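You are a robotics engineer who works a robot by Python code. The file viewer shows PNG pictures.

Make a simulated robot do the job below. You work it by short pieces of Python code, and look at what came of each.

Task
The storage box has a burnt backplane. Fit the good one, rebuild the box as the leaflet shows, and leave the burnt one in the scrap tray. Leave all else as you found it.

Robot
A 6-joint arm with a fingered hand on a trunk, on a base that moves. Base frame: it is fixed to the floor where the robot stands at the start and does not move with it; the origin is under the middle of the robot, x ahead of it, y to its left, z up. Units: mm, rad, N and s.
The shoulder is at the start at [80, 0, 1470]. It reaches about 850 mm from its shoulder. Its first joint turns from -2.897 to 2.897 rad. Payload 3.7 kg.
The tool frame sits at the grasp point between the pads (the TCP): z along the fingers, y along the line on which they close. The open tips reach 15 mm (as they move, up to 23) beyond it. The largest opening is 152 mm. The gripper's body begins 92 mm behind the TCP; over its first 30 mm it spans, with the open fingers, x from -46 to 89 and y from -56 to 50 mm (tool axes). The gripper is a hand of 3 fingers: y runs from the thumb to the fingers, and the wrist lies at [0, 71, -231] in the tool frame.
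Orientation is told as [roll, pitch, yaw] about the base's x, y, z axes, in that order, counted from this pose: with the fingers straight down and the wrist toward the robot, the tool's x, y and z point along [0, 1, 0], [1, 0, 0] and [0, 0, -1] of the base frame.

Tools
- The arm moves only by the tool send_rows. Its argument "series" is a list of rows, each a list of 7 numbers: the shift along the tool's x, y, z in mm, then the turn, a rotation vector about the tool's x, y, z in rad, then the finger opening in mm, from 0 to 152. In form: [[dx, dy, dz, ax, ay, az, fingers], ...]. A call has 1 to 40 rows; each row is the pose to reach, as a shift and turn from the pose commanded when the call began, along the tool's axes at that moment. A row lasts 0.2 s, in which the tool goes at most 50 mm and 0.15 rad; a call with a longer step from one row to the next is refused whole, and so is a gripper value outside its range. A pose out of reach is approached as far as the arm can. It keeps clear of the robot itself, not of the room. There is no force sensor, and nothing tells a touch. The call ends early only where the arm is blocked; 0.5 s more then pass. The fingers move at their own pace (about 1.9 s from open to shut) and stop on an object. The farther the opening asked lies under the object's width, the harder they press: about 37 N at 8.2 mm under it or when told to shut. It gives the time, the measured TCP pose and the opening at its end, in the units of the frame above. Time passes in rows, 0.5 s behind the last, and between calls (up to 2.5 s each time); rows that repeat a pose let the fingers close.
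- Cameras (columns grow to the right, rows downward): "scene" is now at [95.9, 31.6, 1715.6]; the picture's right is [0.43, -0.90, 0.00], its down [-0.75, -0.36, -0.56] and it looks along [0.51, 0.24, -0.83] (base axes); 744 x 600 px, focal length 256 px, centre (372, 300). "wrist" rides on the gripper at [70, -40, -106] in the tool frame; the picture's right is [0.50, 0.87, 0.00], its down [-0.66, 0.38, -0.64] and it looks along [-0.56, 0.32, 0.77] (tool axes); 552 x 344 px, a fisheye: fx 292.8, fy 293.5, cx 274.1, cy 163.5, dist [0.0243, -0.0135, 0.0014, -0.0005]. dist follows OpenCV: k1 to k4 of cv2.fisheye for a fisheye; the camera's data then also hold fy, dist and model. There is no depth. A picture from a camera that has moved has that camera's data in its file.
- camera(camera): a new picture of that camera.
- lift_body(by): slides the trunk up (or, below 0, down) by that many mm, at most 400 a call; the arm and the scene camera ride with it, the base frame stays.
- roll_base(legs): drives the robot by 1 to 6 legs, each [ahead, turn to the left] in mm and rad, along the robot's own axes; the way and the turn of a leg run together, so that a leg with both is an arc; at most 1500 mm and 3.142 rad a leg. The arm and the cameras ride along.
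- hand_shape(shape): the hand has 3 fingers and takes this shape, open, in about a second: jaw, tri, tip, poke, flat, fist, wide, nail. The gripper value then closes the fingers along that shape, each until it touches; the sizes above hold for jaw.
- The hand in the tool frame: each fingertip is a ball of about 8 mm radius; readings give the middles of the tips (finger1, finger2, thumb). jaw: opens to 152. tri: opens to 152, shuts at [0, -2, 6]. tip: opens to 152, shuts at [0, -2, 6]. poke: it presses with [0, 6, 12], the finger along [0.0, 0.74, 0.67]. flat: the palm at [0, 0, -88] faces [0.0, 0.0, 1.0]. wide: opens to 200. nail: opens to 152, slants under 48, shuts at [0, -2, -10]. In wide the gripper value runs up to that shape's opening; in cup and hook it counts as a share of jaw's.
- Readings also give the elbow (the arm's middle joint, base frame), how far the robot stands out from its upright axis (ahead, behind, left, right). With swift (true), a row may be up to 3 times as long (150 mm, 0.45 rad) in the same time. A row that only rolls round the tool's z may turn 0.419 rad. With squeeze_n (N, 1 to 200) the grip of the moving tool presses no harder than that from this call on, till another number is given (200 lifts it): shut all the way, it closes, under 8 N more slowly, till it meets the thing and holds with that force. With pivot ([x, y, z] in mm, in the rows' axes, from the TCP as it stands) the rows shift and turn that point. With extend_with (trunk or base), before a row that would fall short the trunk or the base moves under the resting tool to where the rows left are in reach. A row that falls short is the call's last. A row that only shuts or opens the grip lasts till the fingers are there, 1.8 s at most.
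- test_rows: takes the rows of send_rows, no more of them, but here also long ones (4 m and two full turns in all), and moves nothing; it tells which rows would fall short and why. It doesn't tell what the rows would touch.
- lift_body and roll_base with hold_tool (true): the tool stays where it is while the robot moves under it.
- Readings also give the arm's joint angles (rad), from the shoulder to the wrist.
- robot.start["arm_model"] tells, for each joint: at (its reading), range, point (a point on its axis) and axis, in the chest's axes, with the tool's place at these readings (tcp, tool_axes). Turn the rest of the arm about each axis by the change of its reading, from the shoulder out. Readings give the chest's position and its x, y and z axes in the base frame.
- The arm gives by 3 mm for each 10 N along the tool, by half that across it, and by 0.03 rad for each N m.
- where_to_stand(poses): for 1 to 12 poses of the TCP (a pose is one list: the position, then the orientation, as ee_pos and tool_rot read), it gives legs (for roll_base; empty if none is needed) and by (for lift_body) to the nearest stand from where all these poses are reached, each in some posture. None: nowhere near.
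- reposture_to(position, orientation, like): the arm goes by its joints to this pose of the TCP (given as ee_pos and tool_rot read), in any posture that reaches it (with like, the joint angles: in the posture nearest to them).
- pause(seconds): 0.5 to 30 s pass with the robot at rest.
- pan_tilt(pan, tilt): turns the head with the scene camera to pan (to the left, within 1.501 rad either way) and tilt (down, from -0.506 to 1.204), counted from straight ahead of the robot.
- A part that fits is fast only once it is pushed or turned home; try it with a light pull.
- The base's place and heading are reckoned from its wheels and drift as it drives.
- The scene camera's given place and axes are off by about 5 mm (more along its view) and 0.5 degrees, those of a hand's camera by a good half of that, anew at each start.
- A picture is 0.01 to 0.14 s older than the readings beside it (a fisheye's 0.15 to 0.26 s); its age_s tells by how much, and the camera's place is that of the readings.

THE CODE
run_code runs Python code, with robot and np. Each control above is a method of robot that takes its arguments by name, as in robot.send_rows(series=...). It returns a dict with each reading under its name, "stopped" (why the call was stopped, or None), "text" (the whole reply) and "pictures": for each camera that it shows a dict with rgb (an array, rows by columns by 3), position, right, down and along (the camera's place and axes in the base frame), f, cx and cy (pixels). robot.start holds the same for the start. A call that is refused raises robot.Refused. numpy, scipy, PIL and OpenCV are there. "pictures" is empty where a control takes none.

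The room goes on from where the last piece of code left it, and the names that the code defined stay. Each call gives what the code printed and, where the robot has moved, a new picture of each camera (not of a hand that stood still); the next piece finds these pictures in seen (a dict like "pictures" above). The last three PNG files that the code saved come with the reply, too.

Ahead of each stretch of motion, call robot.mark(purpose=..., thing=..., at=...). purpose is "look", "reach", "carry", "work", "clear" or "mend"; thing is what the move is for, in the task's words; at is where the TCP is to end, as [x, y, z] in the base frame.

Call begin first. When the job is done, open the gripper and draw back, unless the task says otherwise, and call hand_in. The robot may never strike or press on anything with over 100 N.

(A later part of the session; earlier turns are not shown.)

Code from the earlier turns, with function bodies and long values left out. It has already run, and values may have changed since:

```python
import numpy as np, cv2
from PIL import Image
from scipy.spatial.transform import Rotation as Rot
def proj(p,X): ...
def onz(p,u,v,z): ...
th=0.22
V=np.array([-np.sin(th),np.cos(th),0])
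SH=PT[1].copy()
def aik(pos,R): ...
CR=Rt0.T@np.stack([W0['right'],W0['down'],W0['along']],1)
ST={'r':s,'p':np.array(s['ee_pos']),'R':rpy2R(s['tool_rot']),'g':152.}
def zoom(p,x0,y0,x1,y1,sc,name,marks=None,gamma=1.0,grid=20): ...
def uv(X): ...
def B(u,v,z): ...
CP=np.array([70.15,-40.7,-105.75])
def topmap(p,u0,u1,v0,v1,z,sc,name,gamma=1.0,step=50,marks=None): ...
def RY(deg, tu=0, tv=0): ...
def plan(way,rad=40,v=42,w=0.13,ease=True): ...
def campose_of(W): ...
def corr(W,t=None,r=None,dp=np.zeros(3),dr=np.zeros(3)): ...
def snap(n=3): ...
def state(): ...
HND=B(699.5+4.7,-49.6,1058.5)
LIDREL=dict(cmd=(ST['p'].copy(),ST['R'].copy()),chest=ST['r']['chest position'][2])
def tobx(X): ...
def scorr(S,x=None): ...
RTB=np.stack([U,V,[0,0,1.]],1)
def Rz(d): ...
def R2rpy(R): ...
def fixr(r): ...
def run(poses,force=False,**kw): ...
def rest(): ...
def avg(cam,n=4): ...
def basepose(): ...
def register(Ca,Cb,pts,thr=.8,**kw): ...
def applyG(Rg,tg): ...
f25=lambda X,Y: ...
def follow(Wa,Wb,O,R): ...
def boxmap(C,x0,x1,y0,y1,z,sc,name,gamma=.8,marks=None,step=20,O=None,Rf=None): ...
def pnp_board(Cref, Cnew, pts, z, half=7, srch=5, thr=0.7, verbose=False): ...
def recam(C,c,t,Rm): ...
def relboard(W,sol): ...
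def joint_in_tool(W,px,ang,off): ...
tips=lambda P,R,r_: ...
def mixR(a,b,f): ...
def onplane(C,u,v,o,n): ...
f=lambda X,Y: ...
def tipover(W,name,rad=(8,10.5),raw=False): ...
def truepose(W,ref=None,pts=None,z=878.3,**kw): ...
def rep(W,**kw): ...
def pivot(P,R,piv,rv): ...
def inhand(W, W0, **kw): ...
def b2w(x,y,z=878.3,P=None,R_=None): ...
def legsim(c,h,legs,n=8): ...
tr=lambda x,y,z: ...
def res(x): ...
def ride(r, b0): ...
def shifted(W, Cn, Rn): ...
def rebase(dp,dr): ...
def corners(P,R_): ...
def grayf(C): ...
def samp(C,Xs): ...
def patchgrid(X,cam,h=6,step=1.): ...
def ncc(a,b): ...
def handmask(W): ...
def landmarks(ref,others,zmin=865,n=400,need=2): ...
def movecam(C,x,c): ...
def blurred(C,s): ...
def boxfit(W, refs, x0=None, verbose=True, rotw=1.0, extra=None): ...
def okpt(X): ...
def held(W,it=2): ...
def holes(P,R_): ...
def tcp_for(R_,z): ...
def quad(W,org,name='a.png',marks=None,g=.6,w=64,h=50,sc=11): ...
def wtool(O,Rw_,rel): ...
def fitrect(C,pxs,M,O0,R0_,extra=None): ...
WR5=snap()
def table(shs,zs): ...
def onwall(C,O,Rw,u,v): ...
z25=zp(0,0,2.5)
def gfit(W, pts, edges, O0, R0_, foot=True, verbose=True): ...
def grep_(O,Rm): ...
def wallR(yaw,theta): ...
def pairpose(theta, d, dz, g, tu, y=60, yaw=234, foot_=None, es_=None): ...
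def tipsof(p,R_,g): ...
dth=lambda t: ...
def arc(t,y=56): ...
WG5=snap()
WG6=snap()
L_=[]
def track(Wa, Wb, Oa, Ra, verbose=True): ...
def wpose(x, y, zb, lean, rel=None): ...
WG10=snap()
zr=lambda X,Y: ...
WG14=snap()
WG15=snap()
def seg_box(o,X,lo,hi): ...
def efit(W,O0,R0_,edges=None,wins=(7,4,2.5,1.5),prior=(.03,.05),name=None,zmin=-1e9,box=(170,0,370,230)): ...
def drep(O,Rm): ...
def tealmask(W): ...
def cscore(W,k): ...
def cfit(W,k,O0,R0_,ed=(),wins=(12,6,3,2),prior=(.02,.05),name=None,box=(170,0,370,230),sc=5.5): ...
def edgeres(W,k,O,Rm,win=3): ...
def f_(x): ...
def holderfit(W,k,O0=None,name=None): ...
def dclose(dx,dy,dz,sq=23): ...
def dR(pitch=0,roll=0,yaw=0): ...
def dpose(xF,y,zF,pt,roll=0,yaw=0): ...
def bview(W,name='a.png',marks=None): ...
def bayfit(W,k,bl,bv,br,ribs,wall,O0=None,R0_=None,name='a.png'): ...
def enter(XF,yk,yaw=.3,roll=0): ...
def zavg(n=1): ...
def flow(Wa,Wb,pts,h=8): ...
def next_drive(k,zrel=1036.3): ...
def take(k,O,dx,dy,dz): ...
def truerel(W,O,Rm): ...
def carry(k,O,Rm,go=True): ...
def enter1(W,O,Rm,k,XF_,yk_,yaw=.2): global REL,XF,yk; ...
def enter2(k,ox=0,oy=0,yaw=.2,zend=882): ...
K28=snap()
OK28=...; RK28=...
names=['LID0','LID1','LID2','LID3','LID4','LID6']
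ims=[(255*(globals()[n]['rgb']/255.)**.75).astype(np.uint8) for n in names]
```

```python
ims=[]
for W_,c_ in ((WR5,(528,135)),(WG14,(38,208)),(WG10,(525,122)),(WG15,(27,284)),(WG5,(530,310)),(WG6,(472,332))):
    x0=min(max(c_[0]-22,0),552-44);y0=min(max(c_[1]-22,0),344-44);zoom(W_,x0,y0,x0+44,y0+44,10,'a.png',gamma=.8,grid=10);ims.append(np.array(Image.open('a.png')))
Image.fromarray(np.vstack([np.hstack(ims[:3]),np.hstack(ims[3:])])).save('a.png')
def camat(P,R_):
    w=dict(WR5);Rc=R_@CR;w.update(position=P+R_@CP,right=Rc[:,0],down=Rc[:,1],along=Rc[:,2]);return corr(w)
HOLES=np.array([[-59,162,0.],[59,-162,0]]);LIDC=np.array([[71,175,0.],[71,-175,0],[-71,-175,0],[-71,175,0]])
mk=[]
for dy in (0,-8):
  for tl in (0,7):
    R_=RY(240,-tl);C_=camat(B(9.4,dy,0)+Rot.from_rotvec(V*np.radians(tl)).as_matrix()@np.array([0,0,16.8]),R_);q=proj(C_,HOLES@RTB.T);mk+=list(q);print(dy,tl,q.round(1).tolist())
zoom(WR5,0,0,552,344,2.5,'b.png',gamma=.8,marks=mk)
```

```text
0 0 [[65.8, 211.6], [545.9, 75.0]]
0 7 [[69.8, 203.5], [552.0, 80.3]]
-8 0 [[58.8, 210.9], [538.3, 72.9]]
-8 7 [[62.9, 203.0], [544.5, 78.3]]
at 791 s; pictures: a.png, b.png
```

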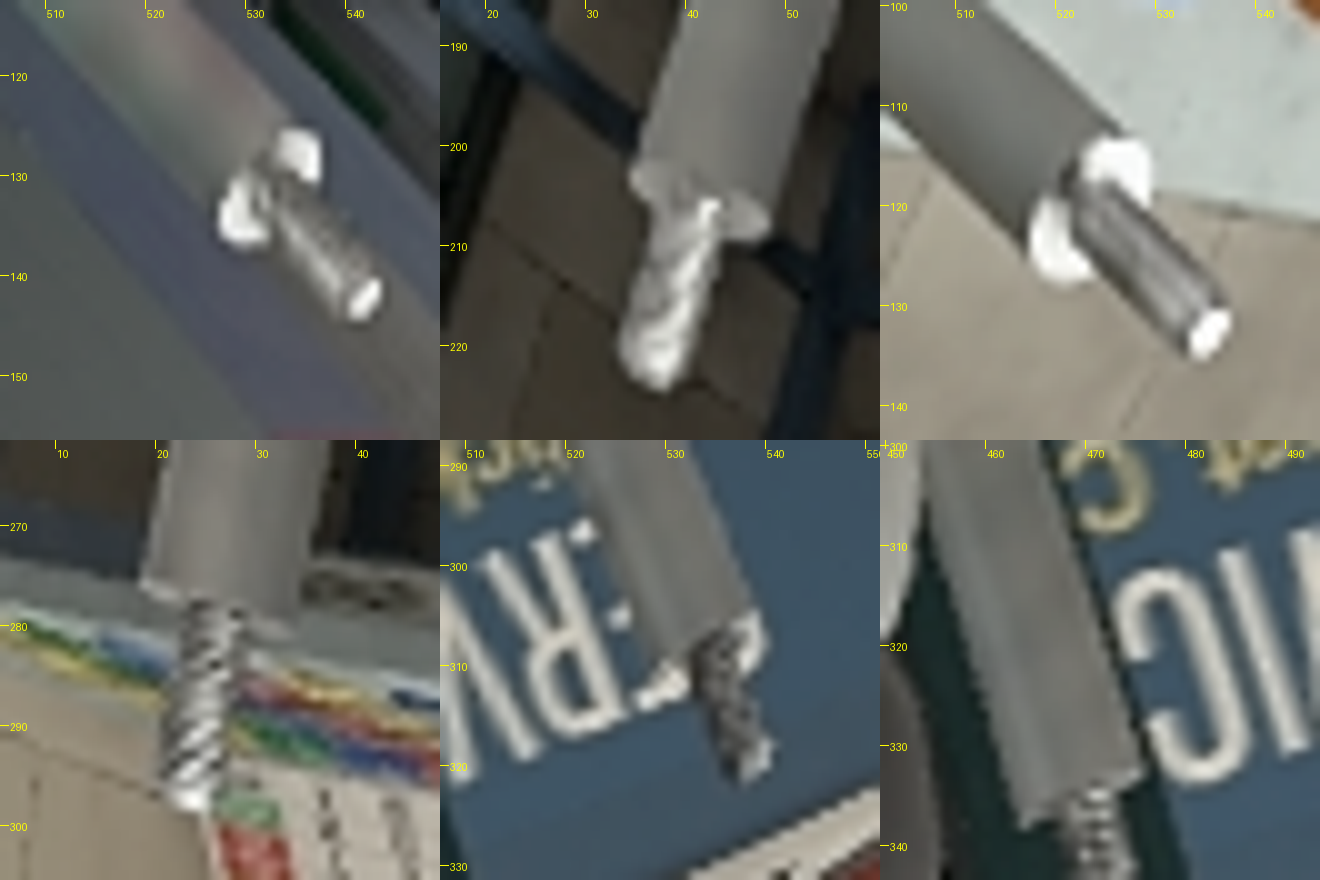

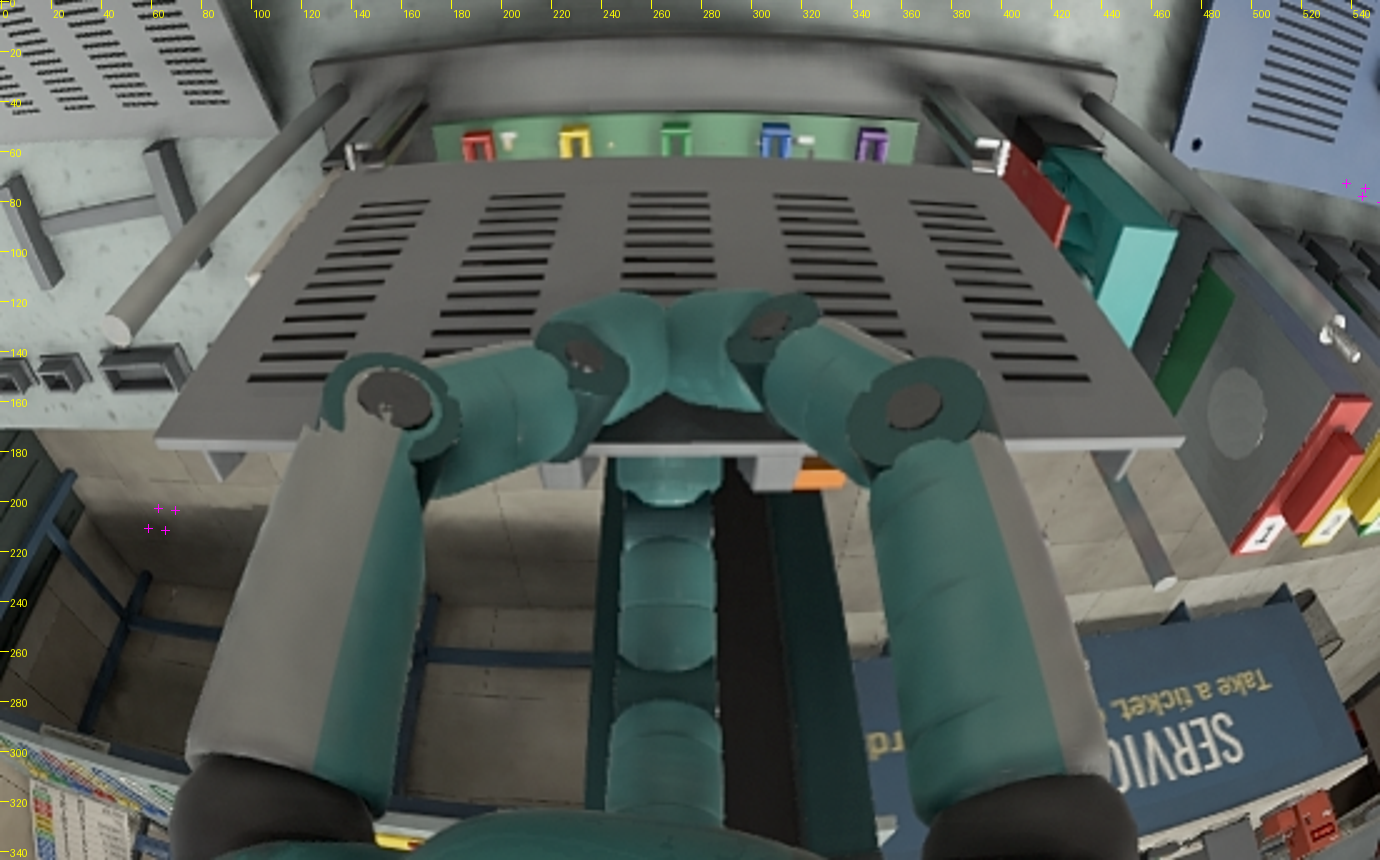

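```python
def margB(P,R_,sh,hd):
    Rc=Rz(np.degrees(th)+hd);c=sh-Rc@SH;so=aik(Rc.T@(P-c),Rc.T@R_)
    return (so[0][1],so[0][0]) if so else (-1,None)
def yawrange(P,sh,hd,lo=60,hi=360,m0=.04,fam=1):
    ok=[]
    for y in range(lo,hi,3):
        m,q=margB(P,RY(y),sh,hd)
        if m>m0 and q[6]*fam>0: ok.append(y)
    return (ok[0],ok[-1],len(ok)*3) if ok else None
for su,sv in ((291,-62),(320,-200),(350,-200),(300,-240),(340,-250),(380,-240),(320,-280)):
    out=[]
    for cz in (1230,1280,1330,1380):
        sh=B(su,sv,cz);out.append([round(float(margB(B(824,-441,892),RY(240,tu),sh,-45)[0]),2) for tu in (0,-7)])
    sh=B(su,sv,1478)
    pl=[round(float(margB(B(711,-57,z),RY(240,tu),sh,-45)[0]),2) for z in (1058,1095) for tu in (0,-9)]
    print((su,sv),'pick',out,'place',pl)
    print('     B: BR',yawrange(B(760,-211,1058),sh,-45),'FL',yawrange(B(642,112,1058),sh,-45),' A: BR',yawrange(B(760,-211,1058),sh,-45,0,300,fam=-1),'FL',yawrange(B(642,112,1058),sh,-45,0,300,fam=-1))
```

```text
(291, -62) pick [[-1.0, -1.0], [-1.0, -1.0], [-1.0, -1.0], [-1.0, -1.0]] place [0.2, 0.12, 0.1, 0.03]
     B: BR (174, 255, 84) FL (219, 279, 63)  A: BR (69, 150, 84) FL (135, 195, 63)
(320, -200) pick [[0.13, 0.17], [0.25, 0.32], [0.4, -1.0], [-1.0, -1.0]] place [0.34, 0.25, 0.22, 0.14]
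     B: BR (192, 258, 69) FL (237, 306, 72)  A: BR (99, 165, 69) FL (141, 213, 75)
(350, -200) pick [[0.04, 0.03], [0.14, 0.15], [0.27, 0.3], [0.43, -1.0]] place [0.31, 0.21, 0.19, 0.1]
     B: BR (192, 255, 66) FL (240, 306, 69)  A: BR (102, 165, 66) FL (150, 216, 69)
(300, -240) pick [[0.17, 0.2], [0.29, 0.35], [0.43, -1.0], [-1.0, -1.0]] place [0.41, 0.33, 0.3, 0.23]
     B: BR (195, 270, 78) FL (237, 318, 84)  A: BR (99, 171, 75) FL (132, 213, 84)
(340, -250) pick [[0.04, 0.03], [0.15, 0.14], [0.27, 0.27], [0.41, 0.45]] place [0.38, 0.29, 0.26, 0.18]
     B: BR (198, 264, 69) FL (243, 318, 78)  A: BR (108, 174, 69) FL (141, 219, 81)
(380, -240) pick [[-0.06, -0.09], [0.04, 0.02], [0.16, 0.14], [0.29, 0.28]] place [0.34, 0.24, 0.21, 0.12]
     B: BR (198, 255, 60) FL (246, 315, 72)  A: BR (114, 171, 60) FL (153, 222, 72)
(320, -280) pick [[0.1, 0.08], [0.2, 0.19], [0.32, 0.33], [0.47, 0.48]] place [0.36, 0.32, 0.32, 0.25]
     B: BR (201, 270, 72) FL (243, 330, 90)  A: BR (108, 177, 72) FL (132, 219, 90)
at 791 s; pictures: none, as the robot has not moved
```

```python
c,h=basepose();legs=[[15,-.84],[90,-.22]]
e=legsim(uv(c)[:2],h-th,legs)[-1];print('end base',np.round(e[:2],1),np.degrees(e[2]).round(1),'shoulder',np.round([e[0]+80*np.cos(e[2]),e[1]+80*np.sin(e[2])],1))
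p=ST['p'].copy();Rn=ST['R'].copy();p[2]=1034.7
rel_=[(p,Rn,0),(p+B(-1.5,-5,.5),Rn,32)]
sv=(ST['p'],ST['g']);ST['p'],ST['g']=rel_[-1][0],32
fl=plan([(p+B(-1.5,-6,35),RY(211),35),(p+B(30,-6,70),RY(222),44)],rad=[15],v=30)
ST['p'],ST['g']=sv
robot.mark(purpose="clear",thing="drive 5",at=fl[-1][0].tolist());run(rel_+fl)
rest();K31=snap();SC15=avg('scene')
robot.mark(purpose="reach",thing="lid",at=B(824,-441,892).tolist())
b0=np.array(ST['r']['robot x, y, heading'])
r=fixr(robot.roll_base(legs=legs));print(r['stopped']);ride(r,b0)
rest();SC16=avg('scene');state();basepose()
zoom(K31,0,0,552,344,2.5,'a.png',gamma=.8)
```

```text
base [211.5 -69.    0. ] heading tf 5.0 shoulder [291.2 -62.    0. ]
end base [ 283.7 -142. ] -55.7 shoulder [ 328.7 -208.1]
rows 7 margin 0.204 max dq 0.08 bad [] q end [ 0.32  0.47  0.    1.82  0.57 -1.8   2.46]
{'stopped': None, 't': 792.8, 'finger_gap': 43.0, 'joint angles': [0.309, 0.468, 0.0, 1.838, 0.562, -1.815, 2.459], 'robot x, y, heading': [220.1, -20.6, 0.303]} chest z 1476.9
meas-cmd uv [-1.   1.   3.2] [-0.011 -0.002  0.006]
None
tcp [ 515.9 -614.3 1105.8] cmd [ 517.3 -615.  1104.7] rot err [-0.003  0.009 -0.006] gap 43.2 [[26.0, 14.6, 6.0], [-26.2, 15.3, 6.1], [-0.2, -29.7, 6.3]]
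base [ 284.7 -142.7    0. ] heading tf -54.6 shoulder [ 331.  -207.9    0. ]
at 798 s; pictures: scene, wrist, a.png
```

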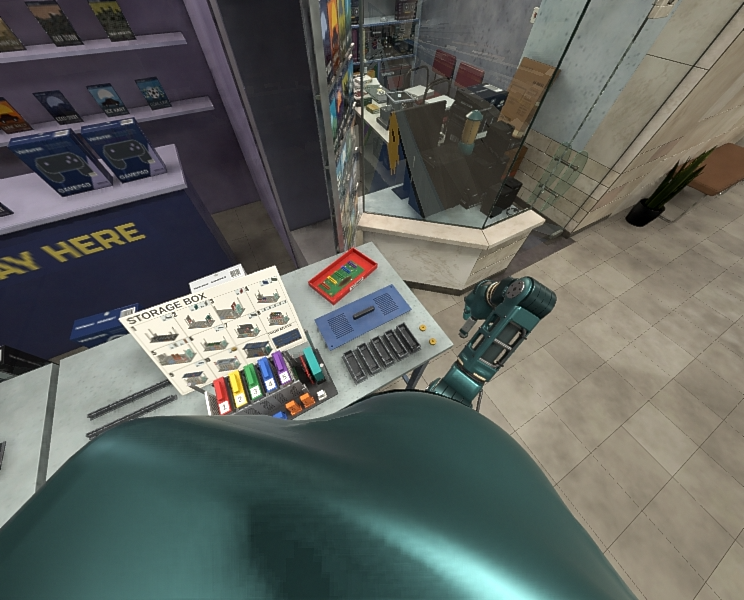

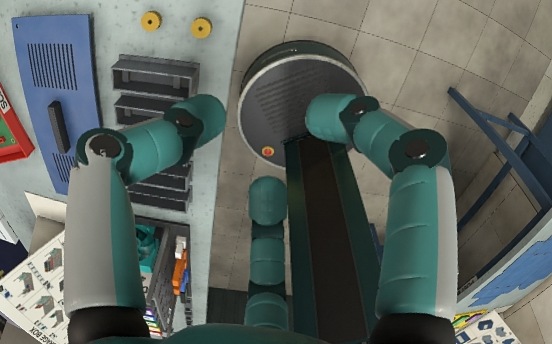

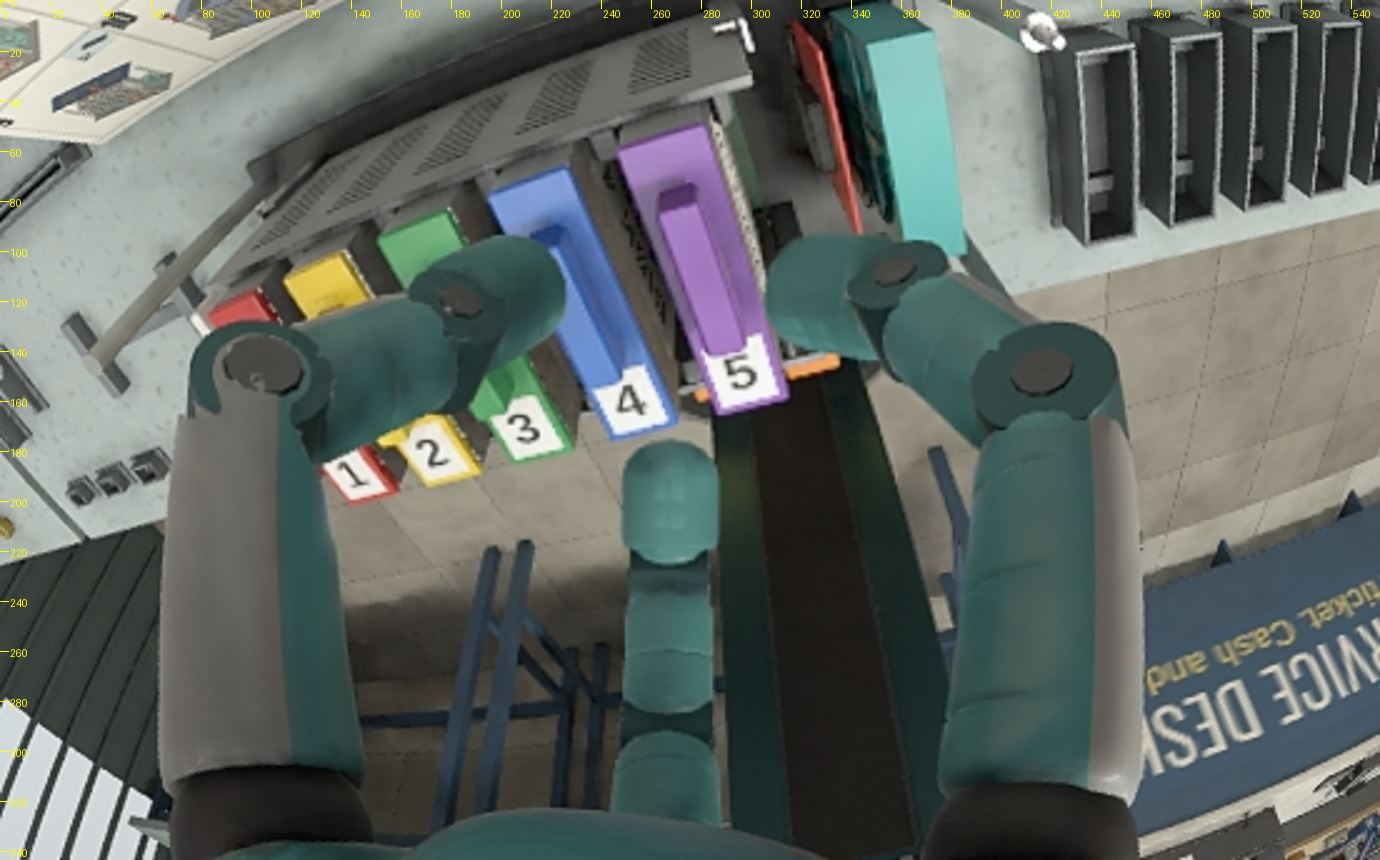

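```python
C31=corr(K31)
for k,qs in {1:[(357,502),(398,490)],2:[(431,486),(481,474)],3:[(515,462),(573,449)],4:[(613,440),(678,425)],5:[(717,414),(788,400)]}.items(): print(k,[tobx(onz(C31,*z25(*q),1019.5)).tolist() for q in qs])
S15,S16=scorr(SC15),scorr(SC16)
rp=[B(660,-602,873),B(596,-601,873),B(870,-340,875),B(870,-540,875),B(755,-275,875),B(872,-596,875),B(990,-440,868),B(990,-390,868),B(905,-440,870),B(900,300,877),B(841,300,877),B(900,455,877),B(666,50,1019.5),B(666,10,1019.5),B(666,-30,1019.5),B(666,-70,1019.5),B(666,-110,1019.5),B(560,-640,859),B(1080,-640,859)]
Rg,tg=register(S15,S16,rp,thr=.8,srch=14)
topmap(S15,540,1100,-680,200,875,1.5,'a.png');topmap(S16,540,1100,-680,200,875,1.5,'b.png')
```

```text
1 [[-45.2, 106.8, 1019.5], [-44.2, 84.4, 1019.5]]
2 [[-46.1, 69.3, 1019.5], [-46.1, 46.2, 1019.5]]
3 [[-44.4, 30.4, 1019.5], [-44.9, 6.9, 1019.5]]
4 [[-45.2, -8.6, 1019.5], [-45.6, -32.9, 1019.5]]
5 [[-45.0, -47.2, 1019.5], [-46.5, -72.1, 1019.5]]
[ 660. -602.  873.] [-0.3  3.9] 0.87
[ 596. -601.  873.] [-0.1  4.5] 0.9
[ 870. -340.  875.] [-1.7  2.1] 0.89
[ 870. -540.  875.] [-1.8 -2.3] 0.82
[ 755. -275.  875.] [-0.9  3.9] 0.79
[ 872. -596.  875.] [-3.6 10.3] 0.4
[ 990. -440.  868.] [-1.7  2.2] 0.98
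[ 990. -390.  868.] [-2.6  3.8] 0.65
[ 905. -440.  870.] [ -2.1 -11.3] 0.89
[900. 300. 877.] [-0.6 -9.4] 0.92
[841. 300. 877.] [-0.8 -1.4] 0.92
[900. 455. 877.] [-0.6  1.9] 0.91
[ 666.    50.  1019.5] [-0.6  1.4] 0.97
[ 666.    10.  1019.5] [-1.1  1.6] 0.91
[ 666.   -30.  1019.5] [-0.4  1.6] 0.97
[ 666.   -70.  1019.5] [-0.9  1.5] 0.96
[ 666.  -110.  1019.5] [-1. -5.] 0.61
[ 560. -640.  859.] [-0.4  1.4] 0.99
[1080. -640.  859.] [-2.8  6.5] 0.94
correction at [ 788.  -214.9  910.7] uv [ 0.7 -1.6] deg 0.02 rms 3.44
at 798 s; pictures: a.png, b.png
```

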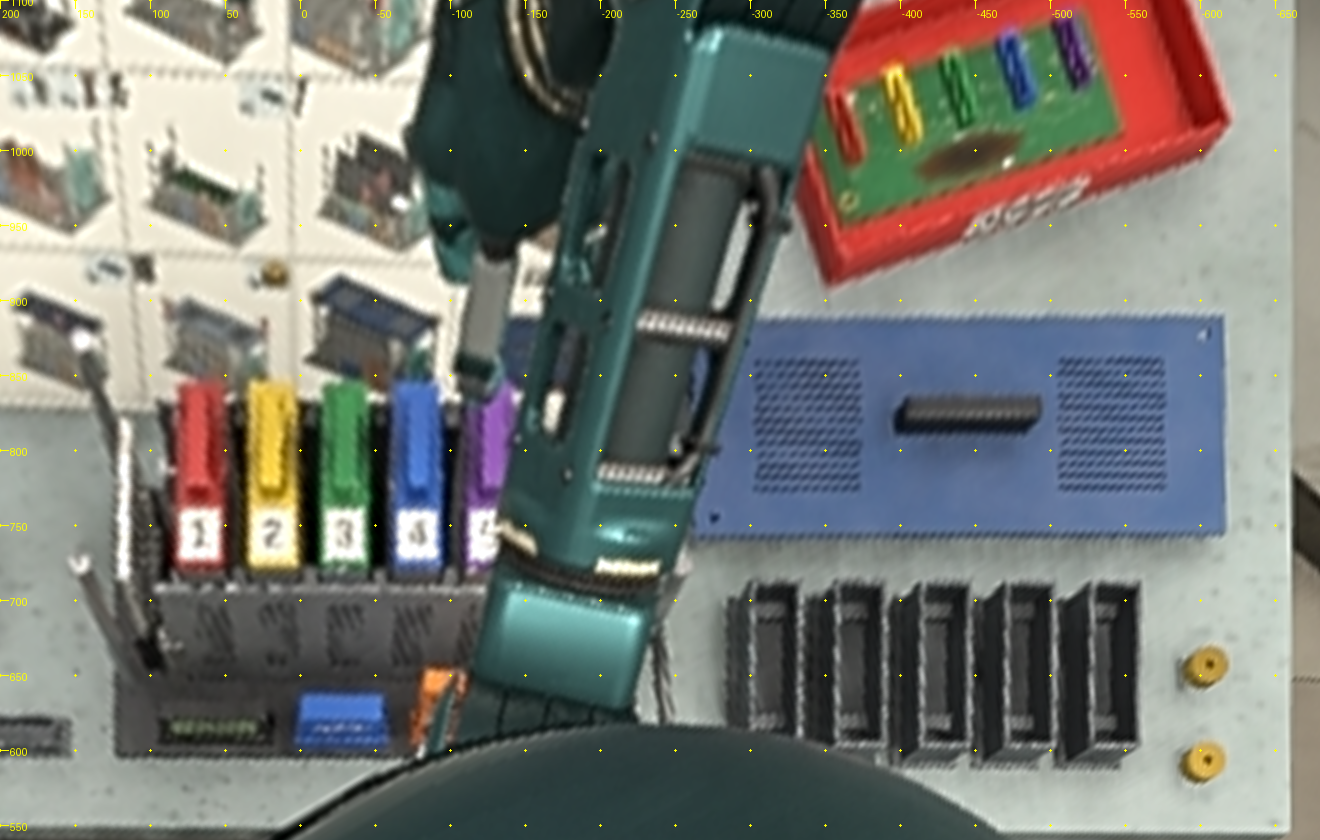

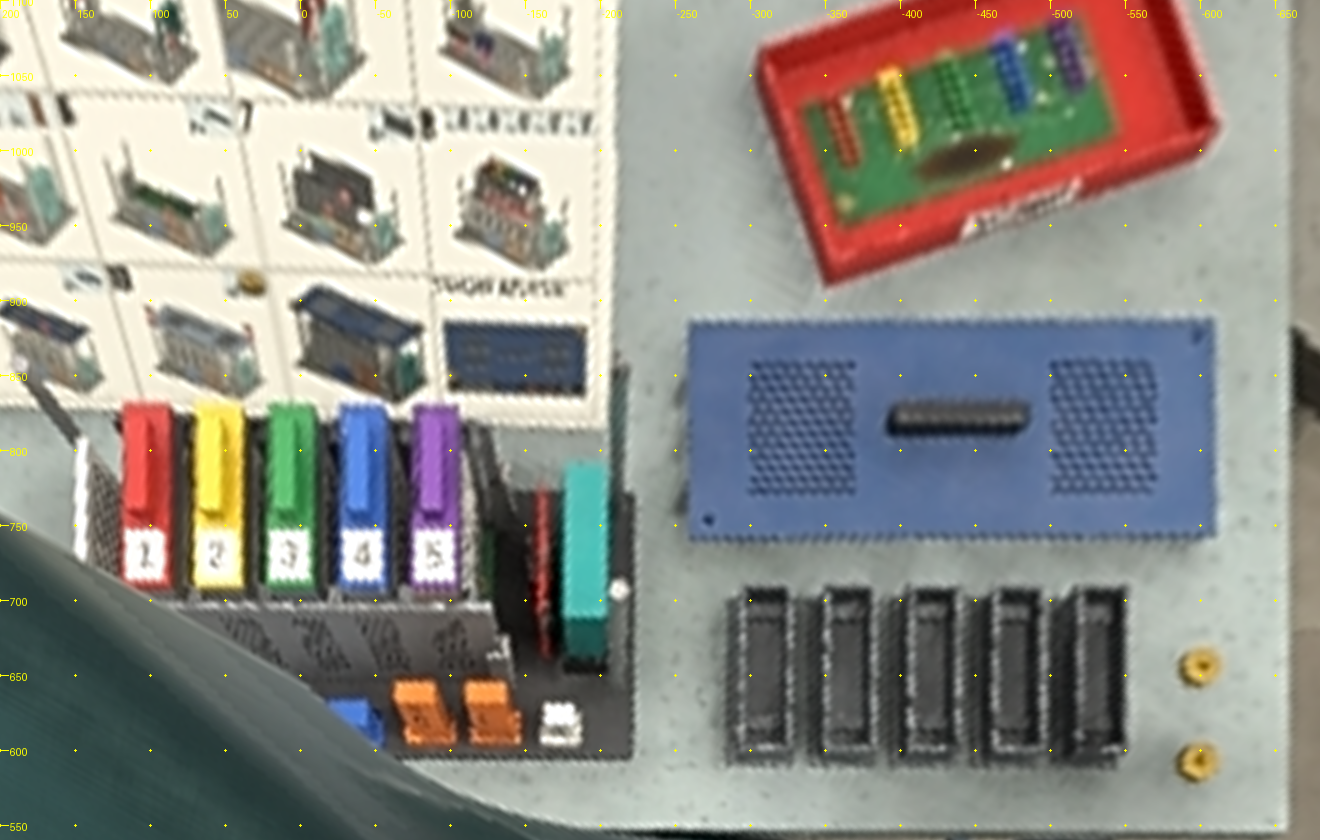

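```python
applyG(Rg,tg)
```

```text
at 798 s; pictures: none, as the robot has not moved
```

```python
SC17=avg('scene',4);Image.fromarray(SC17['rgb']).resize((1488,1200),Image.BICUBIC).save('a.png')
topmap(SC17,540,940,-680,-160,875,2.4,'b.png',gamma=.8)
W=snap();Image.fromarray(W['rgb']).resize((1104,688),Image.BICUBIC).save('c.png')
state();basepose();print(ST['r']['text'])
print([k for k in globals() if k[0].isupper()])
```

```text
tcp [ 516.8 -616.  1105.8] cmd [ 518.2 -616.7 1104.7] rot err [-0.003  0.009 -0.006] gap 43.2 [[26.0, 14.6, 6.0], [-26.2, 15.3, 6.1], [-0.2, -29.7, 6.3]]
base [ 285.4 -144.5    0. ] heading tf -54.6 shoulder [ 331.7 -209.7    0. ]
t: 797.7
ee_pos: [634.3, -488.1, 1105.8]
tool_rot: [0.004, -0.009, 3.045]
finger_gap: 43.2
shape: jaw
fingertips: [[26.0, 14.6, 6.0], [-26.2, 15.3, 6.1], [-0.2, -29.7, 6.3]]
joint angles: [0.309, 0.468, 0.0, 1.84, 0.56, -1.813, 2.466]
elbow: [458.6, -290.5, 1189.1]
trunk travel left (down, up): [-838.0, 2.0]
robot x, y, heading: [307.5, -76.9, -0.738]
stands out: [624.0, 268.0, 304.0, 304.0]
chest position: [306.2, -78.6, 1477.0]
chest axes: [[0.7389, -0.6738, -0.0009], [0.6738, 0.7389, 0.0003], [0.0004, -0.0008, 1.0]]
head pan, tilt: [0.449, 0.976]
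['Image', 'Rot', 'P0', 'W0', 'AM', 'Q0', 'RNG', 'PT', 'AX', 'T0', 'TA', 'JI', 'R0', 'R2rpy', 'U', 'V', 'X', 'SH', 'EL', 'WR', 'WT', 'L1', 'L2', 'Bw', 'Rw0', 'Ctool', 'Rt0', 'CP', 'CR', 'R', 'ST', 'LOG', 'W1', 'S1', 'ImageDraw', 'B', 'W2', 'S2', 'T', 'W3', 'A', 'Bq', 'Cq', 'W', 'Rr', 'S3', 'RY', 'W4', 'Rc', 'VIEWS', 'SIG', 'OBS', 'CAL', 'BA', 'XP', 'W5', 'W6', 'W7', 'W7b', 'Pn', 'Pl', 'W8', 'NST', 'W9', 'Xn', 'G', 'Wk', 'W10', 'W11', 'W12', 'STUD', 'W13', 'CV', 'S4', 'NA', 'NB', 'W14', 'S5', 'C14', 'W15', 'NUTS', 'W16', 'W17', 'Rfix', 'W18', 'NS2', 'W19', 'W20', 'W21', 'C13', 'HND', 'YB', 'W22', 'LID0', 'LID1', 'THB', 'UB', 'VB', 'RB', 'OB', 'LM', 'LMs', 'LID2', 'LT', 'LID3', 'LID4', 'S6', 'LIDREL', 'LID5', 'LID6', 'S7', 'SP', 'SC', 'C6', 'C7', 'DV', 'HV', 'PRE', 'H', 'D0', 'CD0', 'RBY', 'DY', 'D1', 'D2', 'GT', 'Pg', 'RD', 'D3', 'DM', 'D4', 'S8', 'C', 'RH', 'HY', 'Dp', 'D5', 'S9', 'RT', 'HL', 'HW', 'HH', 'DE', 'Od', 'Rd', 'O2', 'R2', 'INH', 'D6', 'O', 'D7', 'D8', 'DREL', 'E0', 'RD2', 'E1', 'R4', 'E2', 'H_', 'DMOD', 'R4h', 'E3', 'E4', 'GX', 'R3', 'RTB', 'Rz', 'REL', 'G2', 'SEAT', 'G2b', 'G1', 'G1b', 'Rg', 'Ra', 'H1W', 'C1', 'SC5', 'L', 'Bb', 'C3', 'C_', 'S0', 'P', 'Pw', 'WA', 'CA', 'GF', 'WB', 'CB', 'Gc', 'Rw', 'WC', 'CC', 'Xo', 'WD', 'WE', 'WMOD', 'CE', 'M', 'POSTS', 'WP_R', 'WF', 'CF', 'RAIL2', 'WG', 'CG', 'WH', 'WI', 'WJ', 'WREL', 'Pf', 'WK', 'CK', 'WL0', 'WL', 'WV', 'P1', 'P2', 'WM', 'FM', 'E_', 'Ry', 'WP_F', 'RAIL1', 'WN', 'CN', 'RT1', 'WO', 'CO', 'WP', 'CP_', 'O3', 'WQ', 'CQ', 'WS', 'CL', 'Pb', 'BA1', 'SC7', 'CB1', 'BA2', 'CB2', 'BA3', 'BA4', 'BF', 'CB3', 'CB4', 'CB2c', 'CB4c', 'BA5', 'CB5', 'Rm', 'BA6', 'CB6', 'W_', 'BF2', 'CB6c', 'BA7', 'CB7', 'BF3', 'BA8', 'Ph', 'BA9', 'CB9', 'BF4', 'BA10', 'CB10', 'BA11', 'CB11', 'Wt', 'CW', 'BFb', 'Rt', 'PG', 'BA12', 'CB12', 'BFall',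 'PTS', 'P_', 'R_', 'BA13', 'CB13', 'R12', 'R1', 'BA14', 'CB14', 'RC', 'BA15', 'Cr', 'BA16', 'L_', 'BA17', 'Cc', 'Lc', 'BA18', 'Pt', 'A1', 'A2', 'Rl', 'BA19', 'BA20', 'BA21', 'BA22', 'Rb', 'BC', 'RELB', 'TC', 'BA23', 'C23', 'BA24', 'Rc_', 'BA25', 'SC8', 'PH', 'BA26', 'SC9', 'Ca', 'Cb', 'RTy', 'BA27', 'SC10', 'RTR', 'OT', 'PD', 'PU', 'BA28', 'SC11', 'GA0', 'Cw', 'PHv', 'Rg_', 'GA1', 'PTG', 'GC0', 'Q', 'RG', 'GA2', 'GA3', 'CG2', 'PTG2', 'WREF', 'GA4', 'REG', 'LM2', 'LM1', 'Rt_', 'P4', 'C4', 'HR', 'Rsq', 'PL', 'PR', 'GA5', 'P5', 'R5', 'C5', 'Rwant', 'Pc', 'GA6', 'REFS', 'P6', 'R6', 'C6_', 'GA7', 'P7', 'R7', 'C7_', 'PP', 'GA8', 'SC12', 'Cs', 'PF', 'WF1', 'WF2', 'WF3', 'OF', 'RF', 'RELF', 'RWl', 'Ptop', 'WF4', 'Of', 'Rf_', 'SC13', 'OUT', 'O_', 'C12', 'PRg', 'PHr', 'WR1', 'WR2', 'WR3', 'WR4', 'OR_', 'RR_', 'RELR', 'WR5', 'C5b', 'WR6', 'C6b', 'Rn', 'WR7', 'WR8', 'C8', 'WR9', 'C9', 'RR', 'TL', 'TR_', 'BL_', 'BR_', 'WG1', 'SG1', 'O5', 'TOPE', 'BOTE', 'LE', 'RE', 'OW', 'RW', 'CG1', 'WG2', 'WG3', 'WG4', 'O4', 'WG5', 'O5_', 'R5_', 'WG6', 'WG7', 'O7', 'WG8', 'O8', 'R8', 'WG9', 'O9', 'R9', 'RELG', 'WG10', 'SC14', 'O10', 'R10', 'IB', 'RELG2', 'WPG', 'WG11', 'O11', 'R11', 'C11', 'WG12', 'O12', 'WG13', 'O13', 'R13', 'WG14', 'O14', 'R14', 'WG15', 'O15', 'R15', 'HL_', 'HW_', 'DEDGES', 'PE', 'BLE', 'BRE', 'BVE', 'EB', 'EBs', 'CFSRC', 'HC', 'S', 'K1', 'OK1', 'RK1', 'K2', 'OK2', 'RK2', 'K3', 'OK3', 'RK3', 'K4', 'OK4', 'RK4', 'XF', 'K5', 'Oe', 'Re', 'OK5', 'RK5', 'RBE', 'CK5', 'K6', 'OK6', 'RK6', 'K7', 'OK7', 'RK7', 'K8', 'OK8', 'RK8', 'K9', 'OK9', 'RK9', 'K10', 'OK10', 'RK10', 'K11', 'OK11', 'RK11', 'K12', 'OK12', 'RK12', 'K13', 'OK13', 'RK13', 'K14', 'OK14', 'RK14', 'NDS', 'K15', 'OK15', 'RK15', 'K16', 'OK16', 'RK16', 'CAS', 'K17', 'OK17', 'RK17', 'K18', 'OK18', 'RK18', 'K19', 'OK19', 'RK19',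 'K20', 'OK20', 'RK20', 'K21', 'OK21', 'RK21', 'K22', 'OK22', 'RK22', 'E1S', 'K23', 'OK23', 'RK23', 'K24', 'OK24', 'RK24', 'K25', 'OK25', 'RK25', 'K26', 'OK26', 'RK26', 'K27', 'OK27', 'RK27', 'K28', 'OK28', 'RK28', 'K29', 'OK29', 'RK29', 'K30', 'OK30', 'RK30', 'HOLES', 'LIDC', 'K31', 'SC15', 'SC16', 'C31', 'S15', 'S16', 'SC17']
at 798 s; pictures: a.png, b.png, c.png
```

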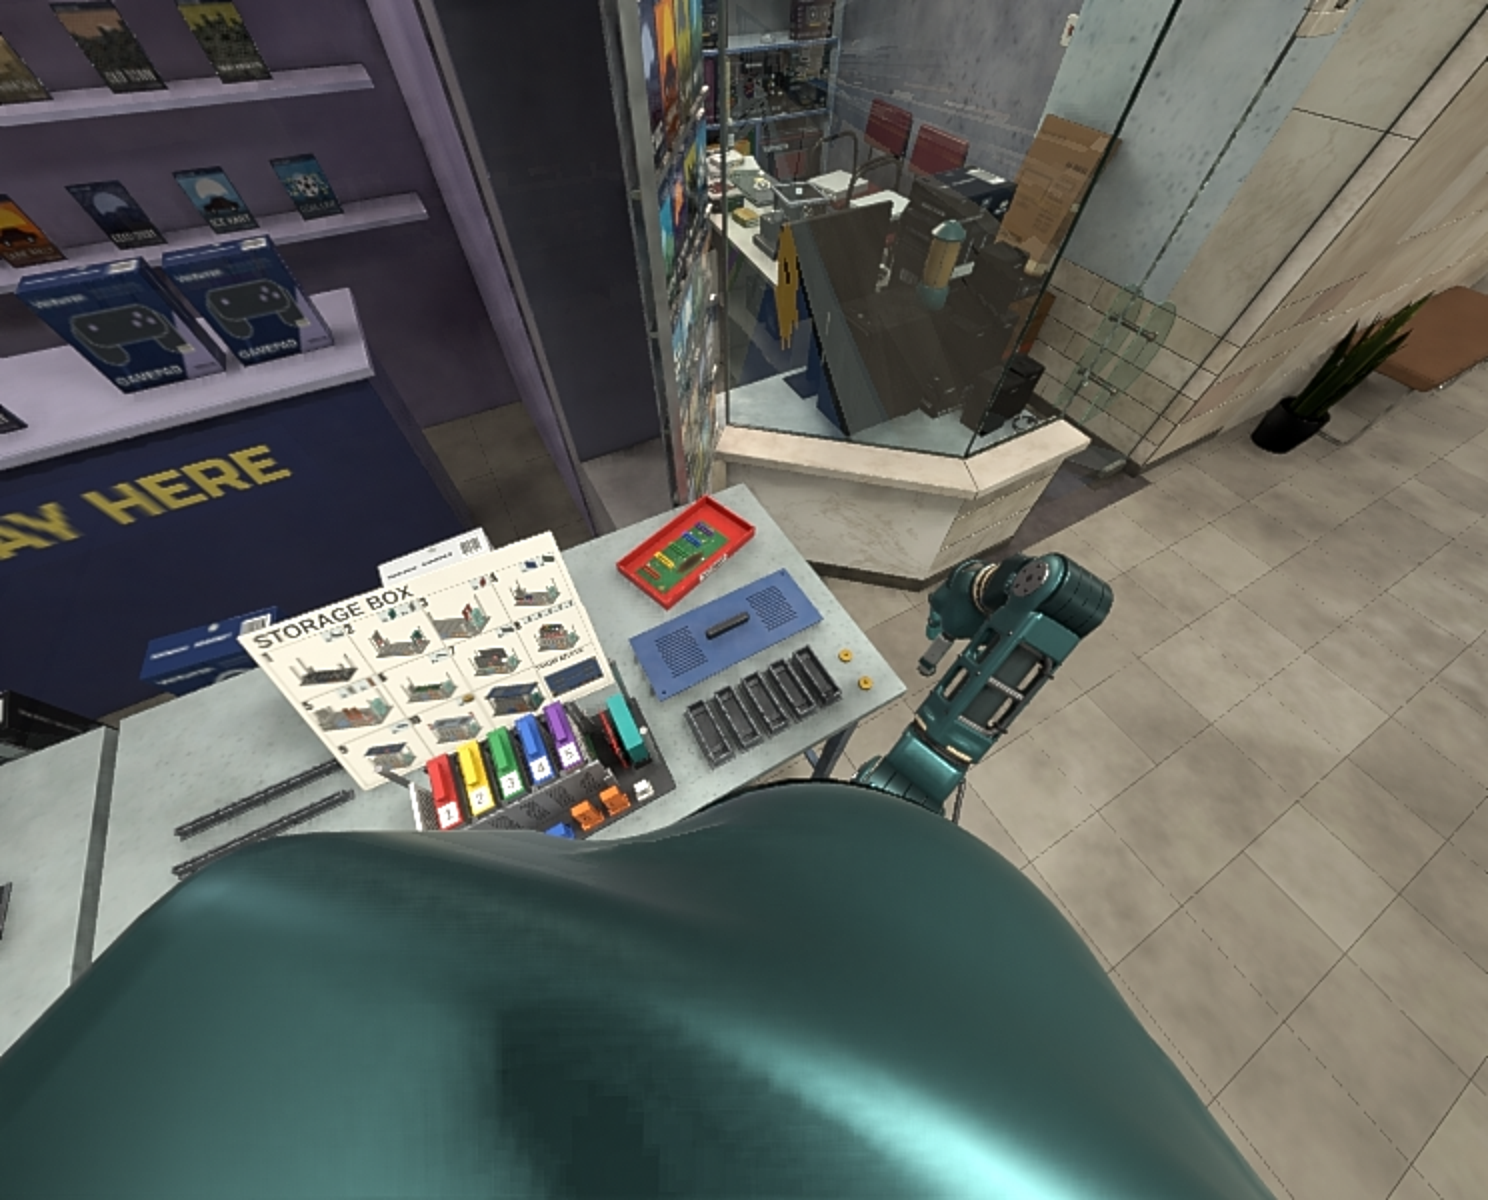

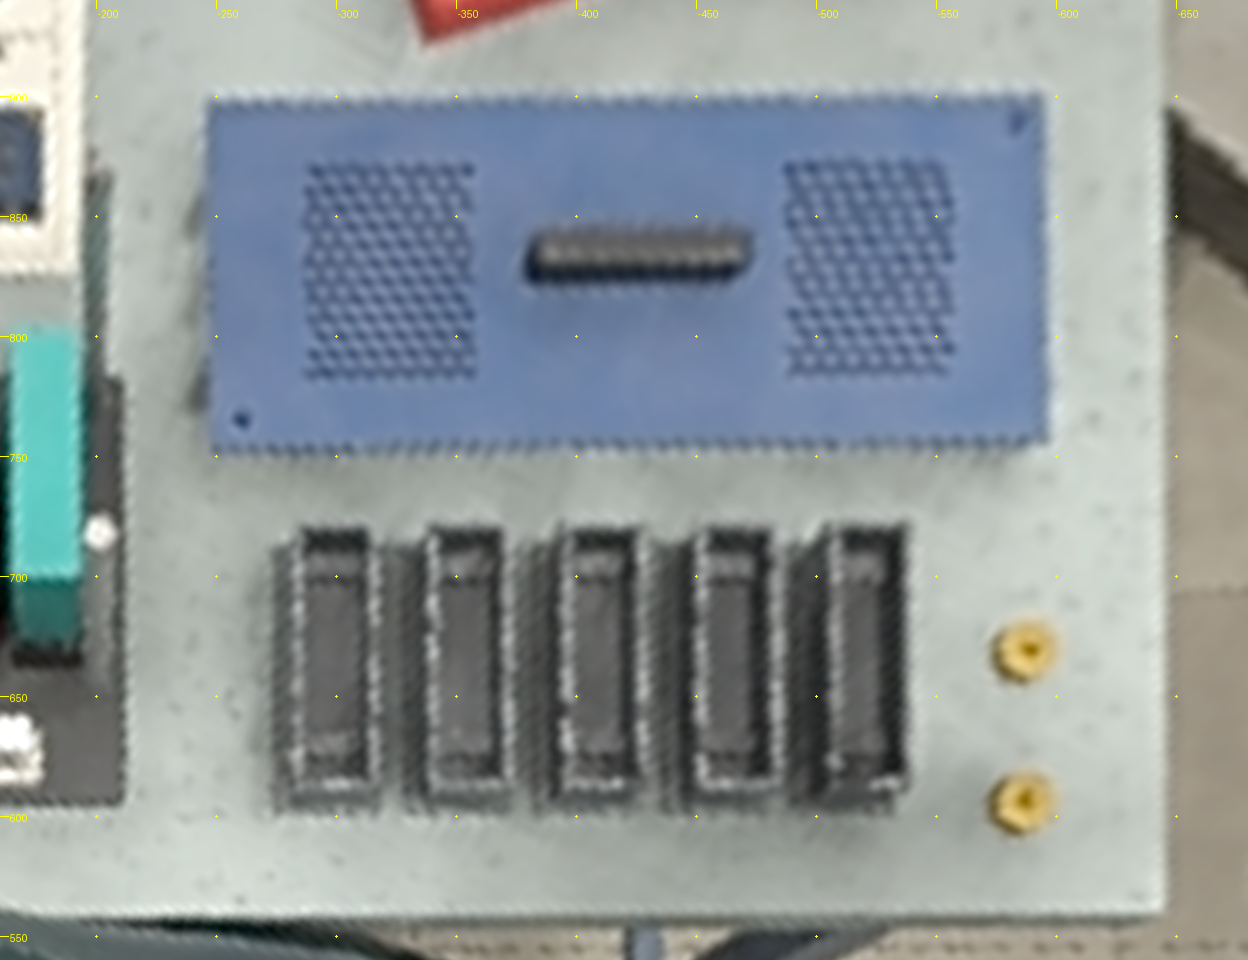

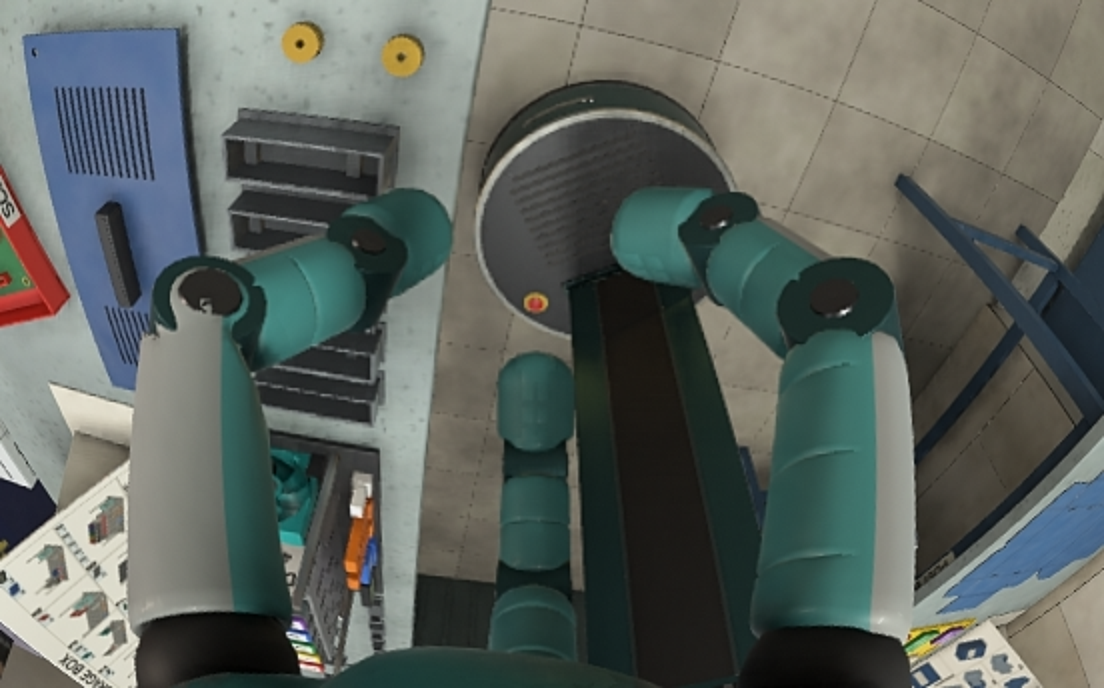

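```python
print(HOLES,LIDC,HND,LIDREL)
ims=[]
for n in ['LID0','LID1','LID2','LID3','LID4','LID5']:
    w=globals()[n]
    ims.append(w['rgb'])
    p,R_=campose_of(w)
    print(n,uv(p),np.degrees(np.array(R2rpy(R_))-[0,0,th]).round(1),w.get('tips'))
Image.fromarray(np.vstack([np.hstack(ims[0:2]),np.hstack(ims[2:4]),np.hstack(ims[4:6])])).save('a.png')
```

```text
[[ -59.  162.    0.]
 [  59. -162.    0.]] [[  71.  175.    0.]
 [  71. -175.    0.]
 [ -71. -175.    0.]
 [ -71.  175.    0.]] [ 698.051  105.273 1058.5  ] {'cmd': (array([ 895.923, -244.373,  893.   ]), array([[-0.73 , -0.683,  0.   ],
       [-0.683,  0.73 ,  0.   ],
       [ 0.   ,  0.   , -1.   ]])), 'chest': 1271.3}
LID0 [ 706.  -49. 1058.] [  0.1  -0.3 119.7] [[18.4, 11.1, 6.9], [-9.3, 4.8, 2.9], [0.3, -9.3, 3.6]]
LID1 [ 704.1  -48.3 1071.5] [ -0.1  -0.2 119.7] [[19.7, 10.6, 8.1], [-7.4, 4.7, 1.5], [-0.1, -5.0, 1.4]]
LID2 [ 703.3  -50.  1095.2] [ -0.1  -0.1 119.8] [[19.7, 10.6, 8.1], [-7.4, 4.7, 1.5], [-0.1, -5.0, 1.4]]
LID3 [ 820.4 -433.1  919.3] [  0.1   0.2 120.3] [[19.7, 10.6, 8.1], [-6.7, 4.1, 1.3], [-0.1, -5.0, 1.4]]
LID4 [ 821.9 -433.7  895.5] [  0.7   0.1 120.3] [[18.6, 10.6, 6.6], [-6.7, 4.1, 1.3], [0.1, -5.9, 0.6]]
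LID5 [ 820.5 -433.1  894.2] [  0.3   0.1 120.3] None
at 798 s; pictures: a.png
```

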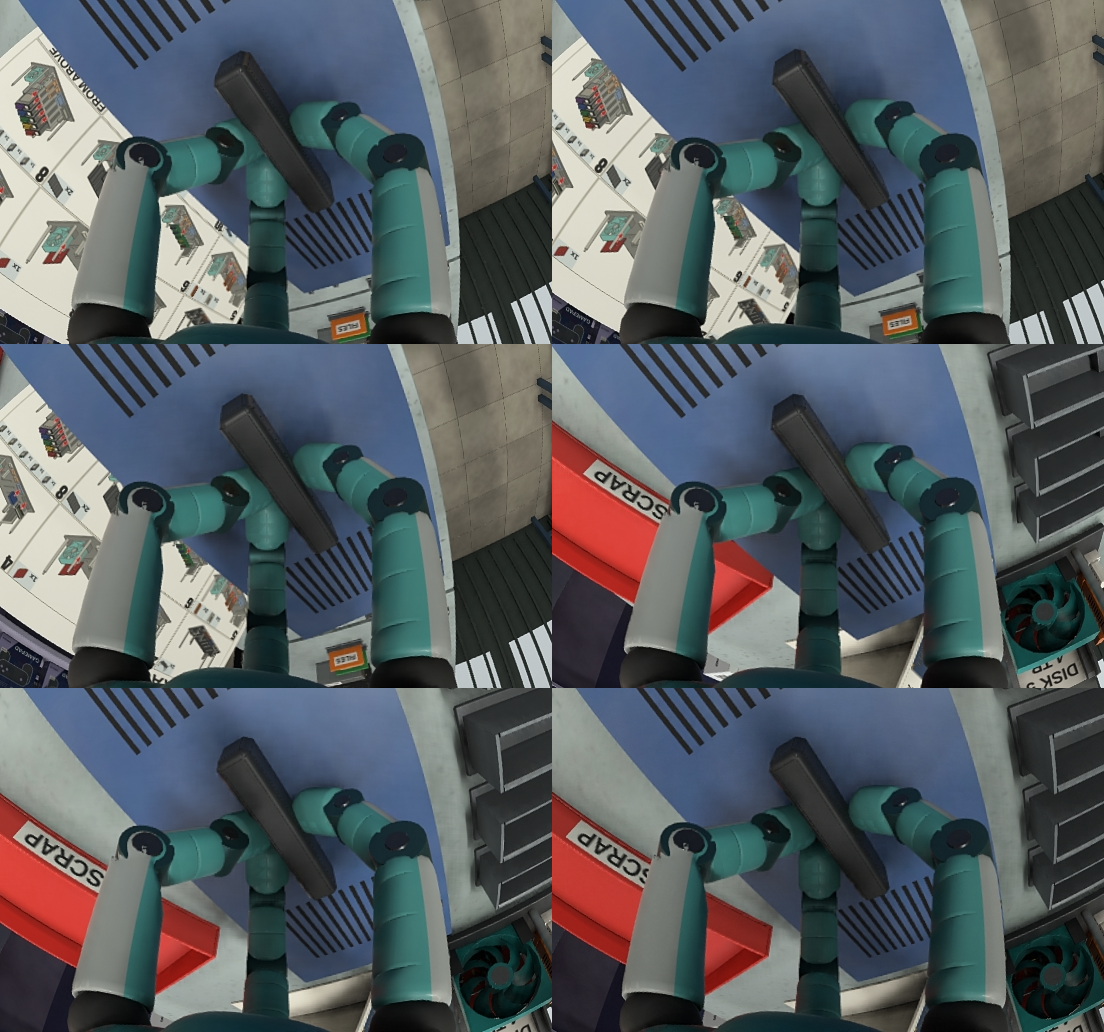

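```python
S17=scorr(SC17);L0=W;CL0=corr(L0)
a=topmap(S17,720,910,-640,-230,875,3,None,gamma=.8,step=20)
b=topmap(CL0,720,910,-640,-230,875,3,None,gamma=.8,step=20)
Image.fromarray(np.vstack([a,b])).save('a.png')
c,h=basepose();hd=np.degrees(h-th)
for cz in (1240,1270,1290,1310,1330):
    sh=np.r_[(c+80*np.array([np.cos(h),np.sin(h),0]))[:2],0]+[0,0,cz+SH[2]]
    print(cz,[ (tu,z,round(margB(B(825,-440,z),RY(240,tu),sh,hd)[0],2)) for tu in (0,-7) for z in (892,960)])
sh=np.r_[(c+80*np.array([np.cos(h),np.sin(h),0]))[:2],0]+[0,0,1477+SH[2]]
print(SH,[ (tu,y,z,round(margB(B(712,-55,z),RY(y,tu),sh,hd)[0],2)) for tu in (0,-7) for y in (233,240) for z in (1058,1095)])
```

```text
base [ 285.4 -144.5    0. ] heading tf -54.6 shoulder [ 331.7 -209.7    0. ]
1240 [(0, 892, np.float64(0.11)), (0, 960, np.float64(-0.01)), (-7, 892, np.float64(0.12)), (-7, 960, np.float64(-0.02))]
1270 [(0, 892, np.float64(0.17)), (0, 960, np.float64(0.04)), (-7, 892, np.float64(0.19)), (-7, 960, np.float64(0.04))]
1290 [(0, 892, np.float64(0.22)), (0, 960, np.float64(0.07)), (-7, 892, np.float64(0.25)), (-7, 960, np.float64(0.08))]
1310 [(0, 892, np.float64(0.27)), (0, 960, np.float64(0.11)), (-7, 892, np.float64(0.32)), (-7, 960, np.float64(0.12))]
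1330 [(0, 892, np.float64(0.33)), (0, 960, np.float64(0.15)), (-7, 892, np.float64(0.41)), (-7, 960, np.float64(0.17))]
[80.   0.   0.1] [(0, 233, 1058, np.float64(0.36)), (0, 233, 1095, np.float64(0.26)), (0, 240, 1058, np.float64(0.34)), (0, 240, 1095, np.float64(0.22)), (-7, 233, 1058, np.float64(0.3)), (-7, 233, 1095, np.float64(0.18)), (-7, 240, 1058, np.float64(0.26)), (-7, 240, 1095, np.float64(0.16))]
at 798 s; pictures: a.png
```

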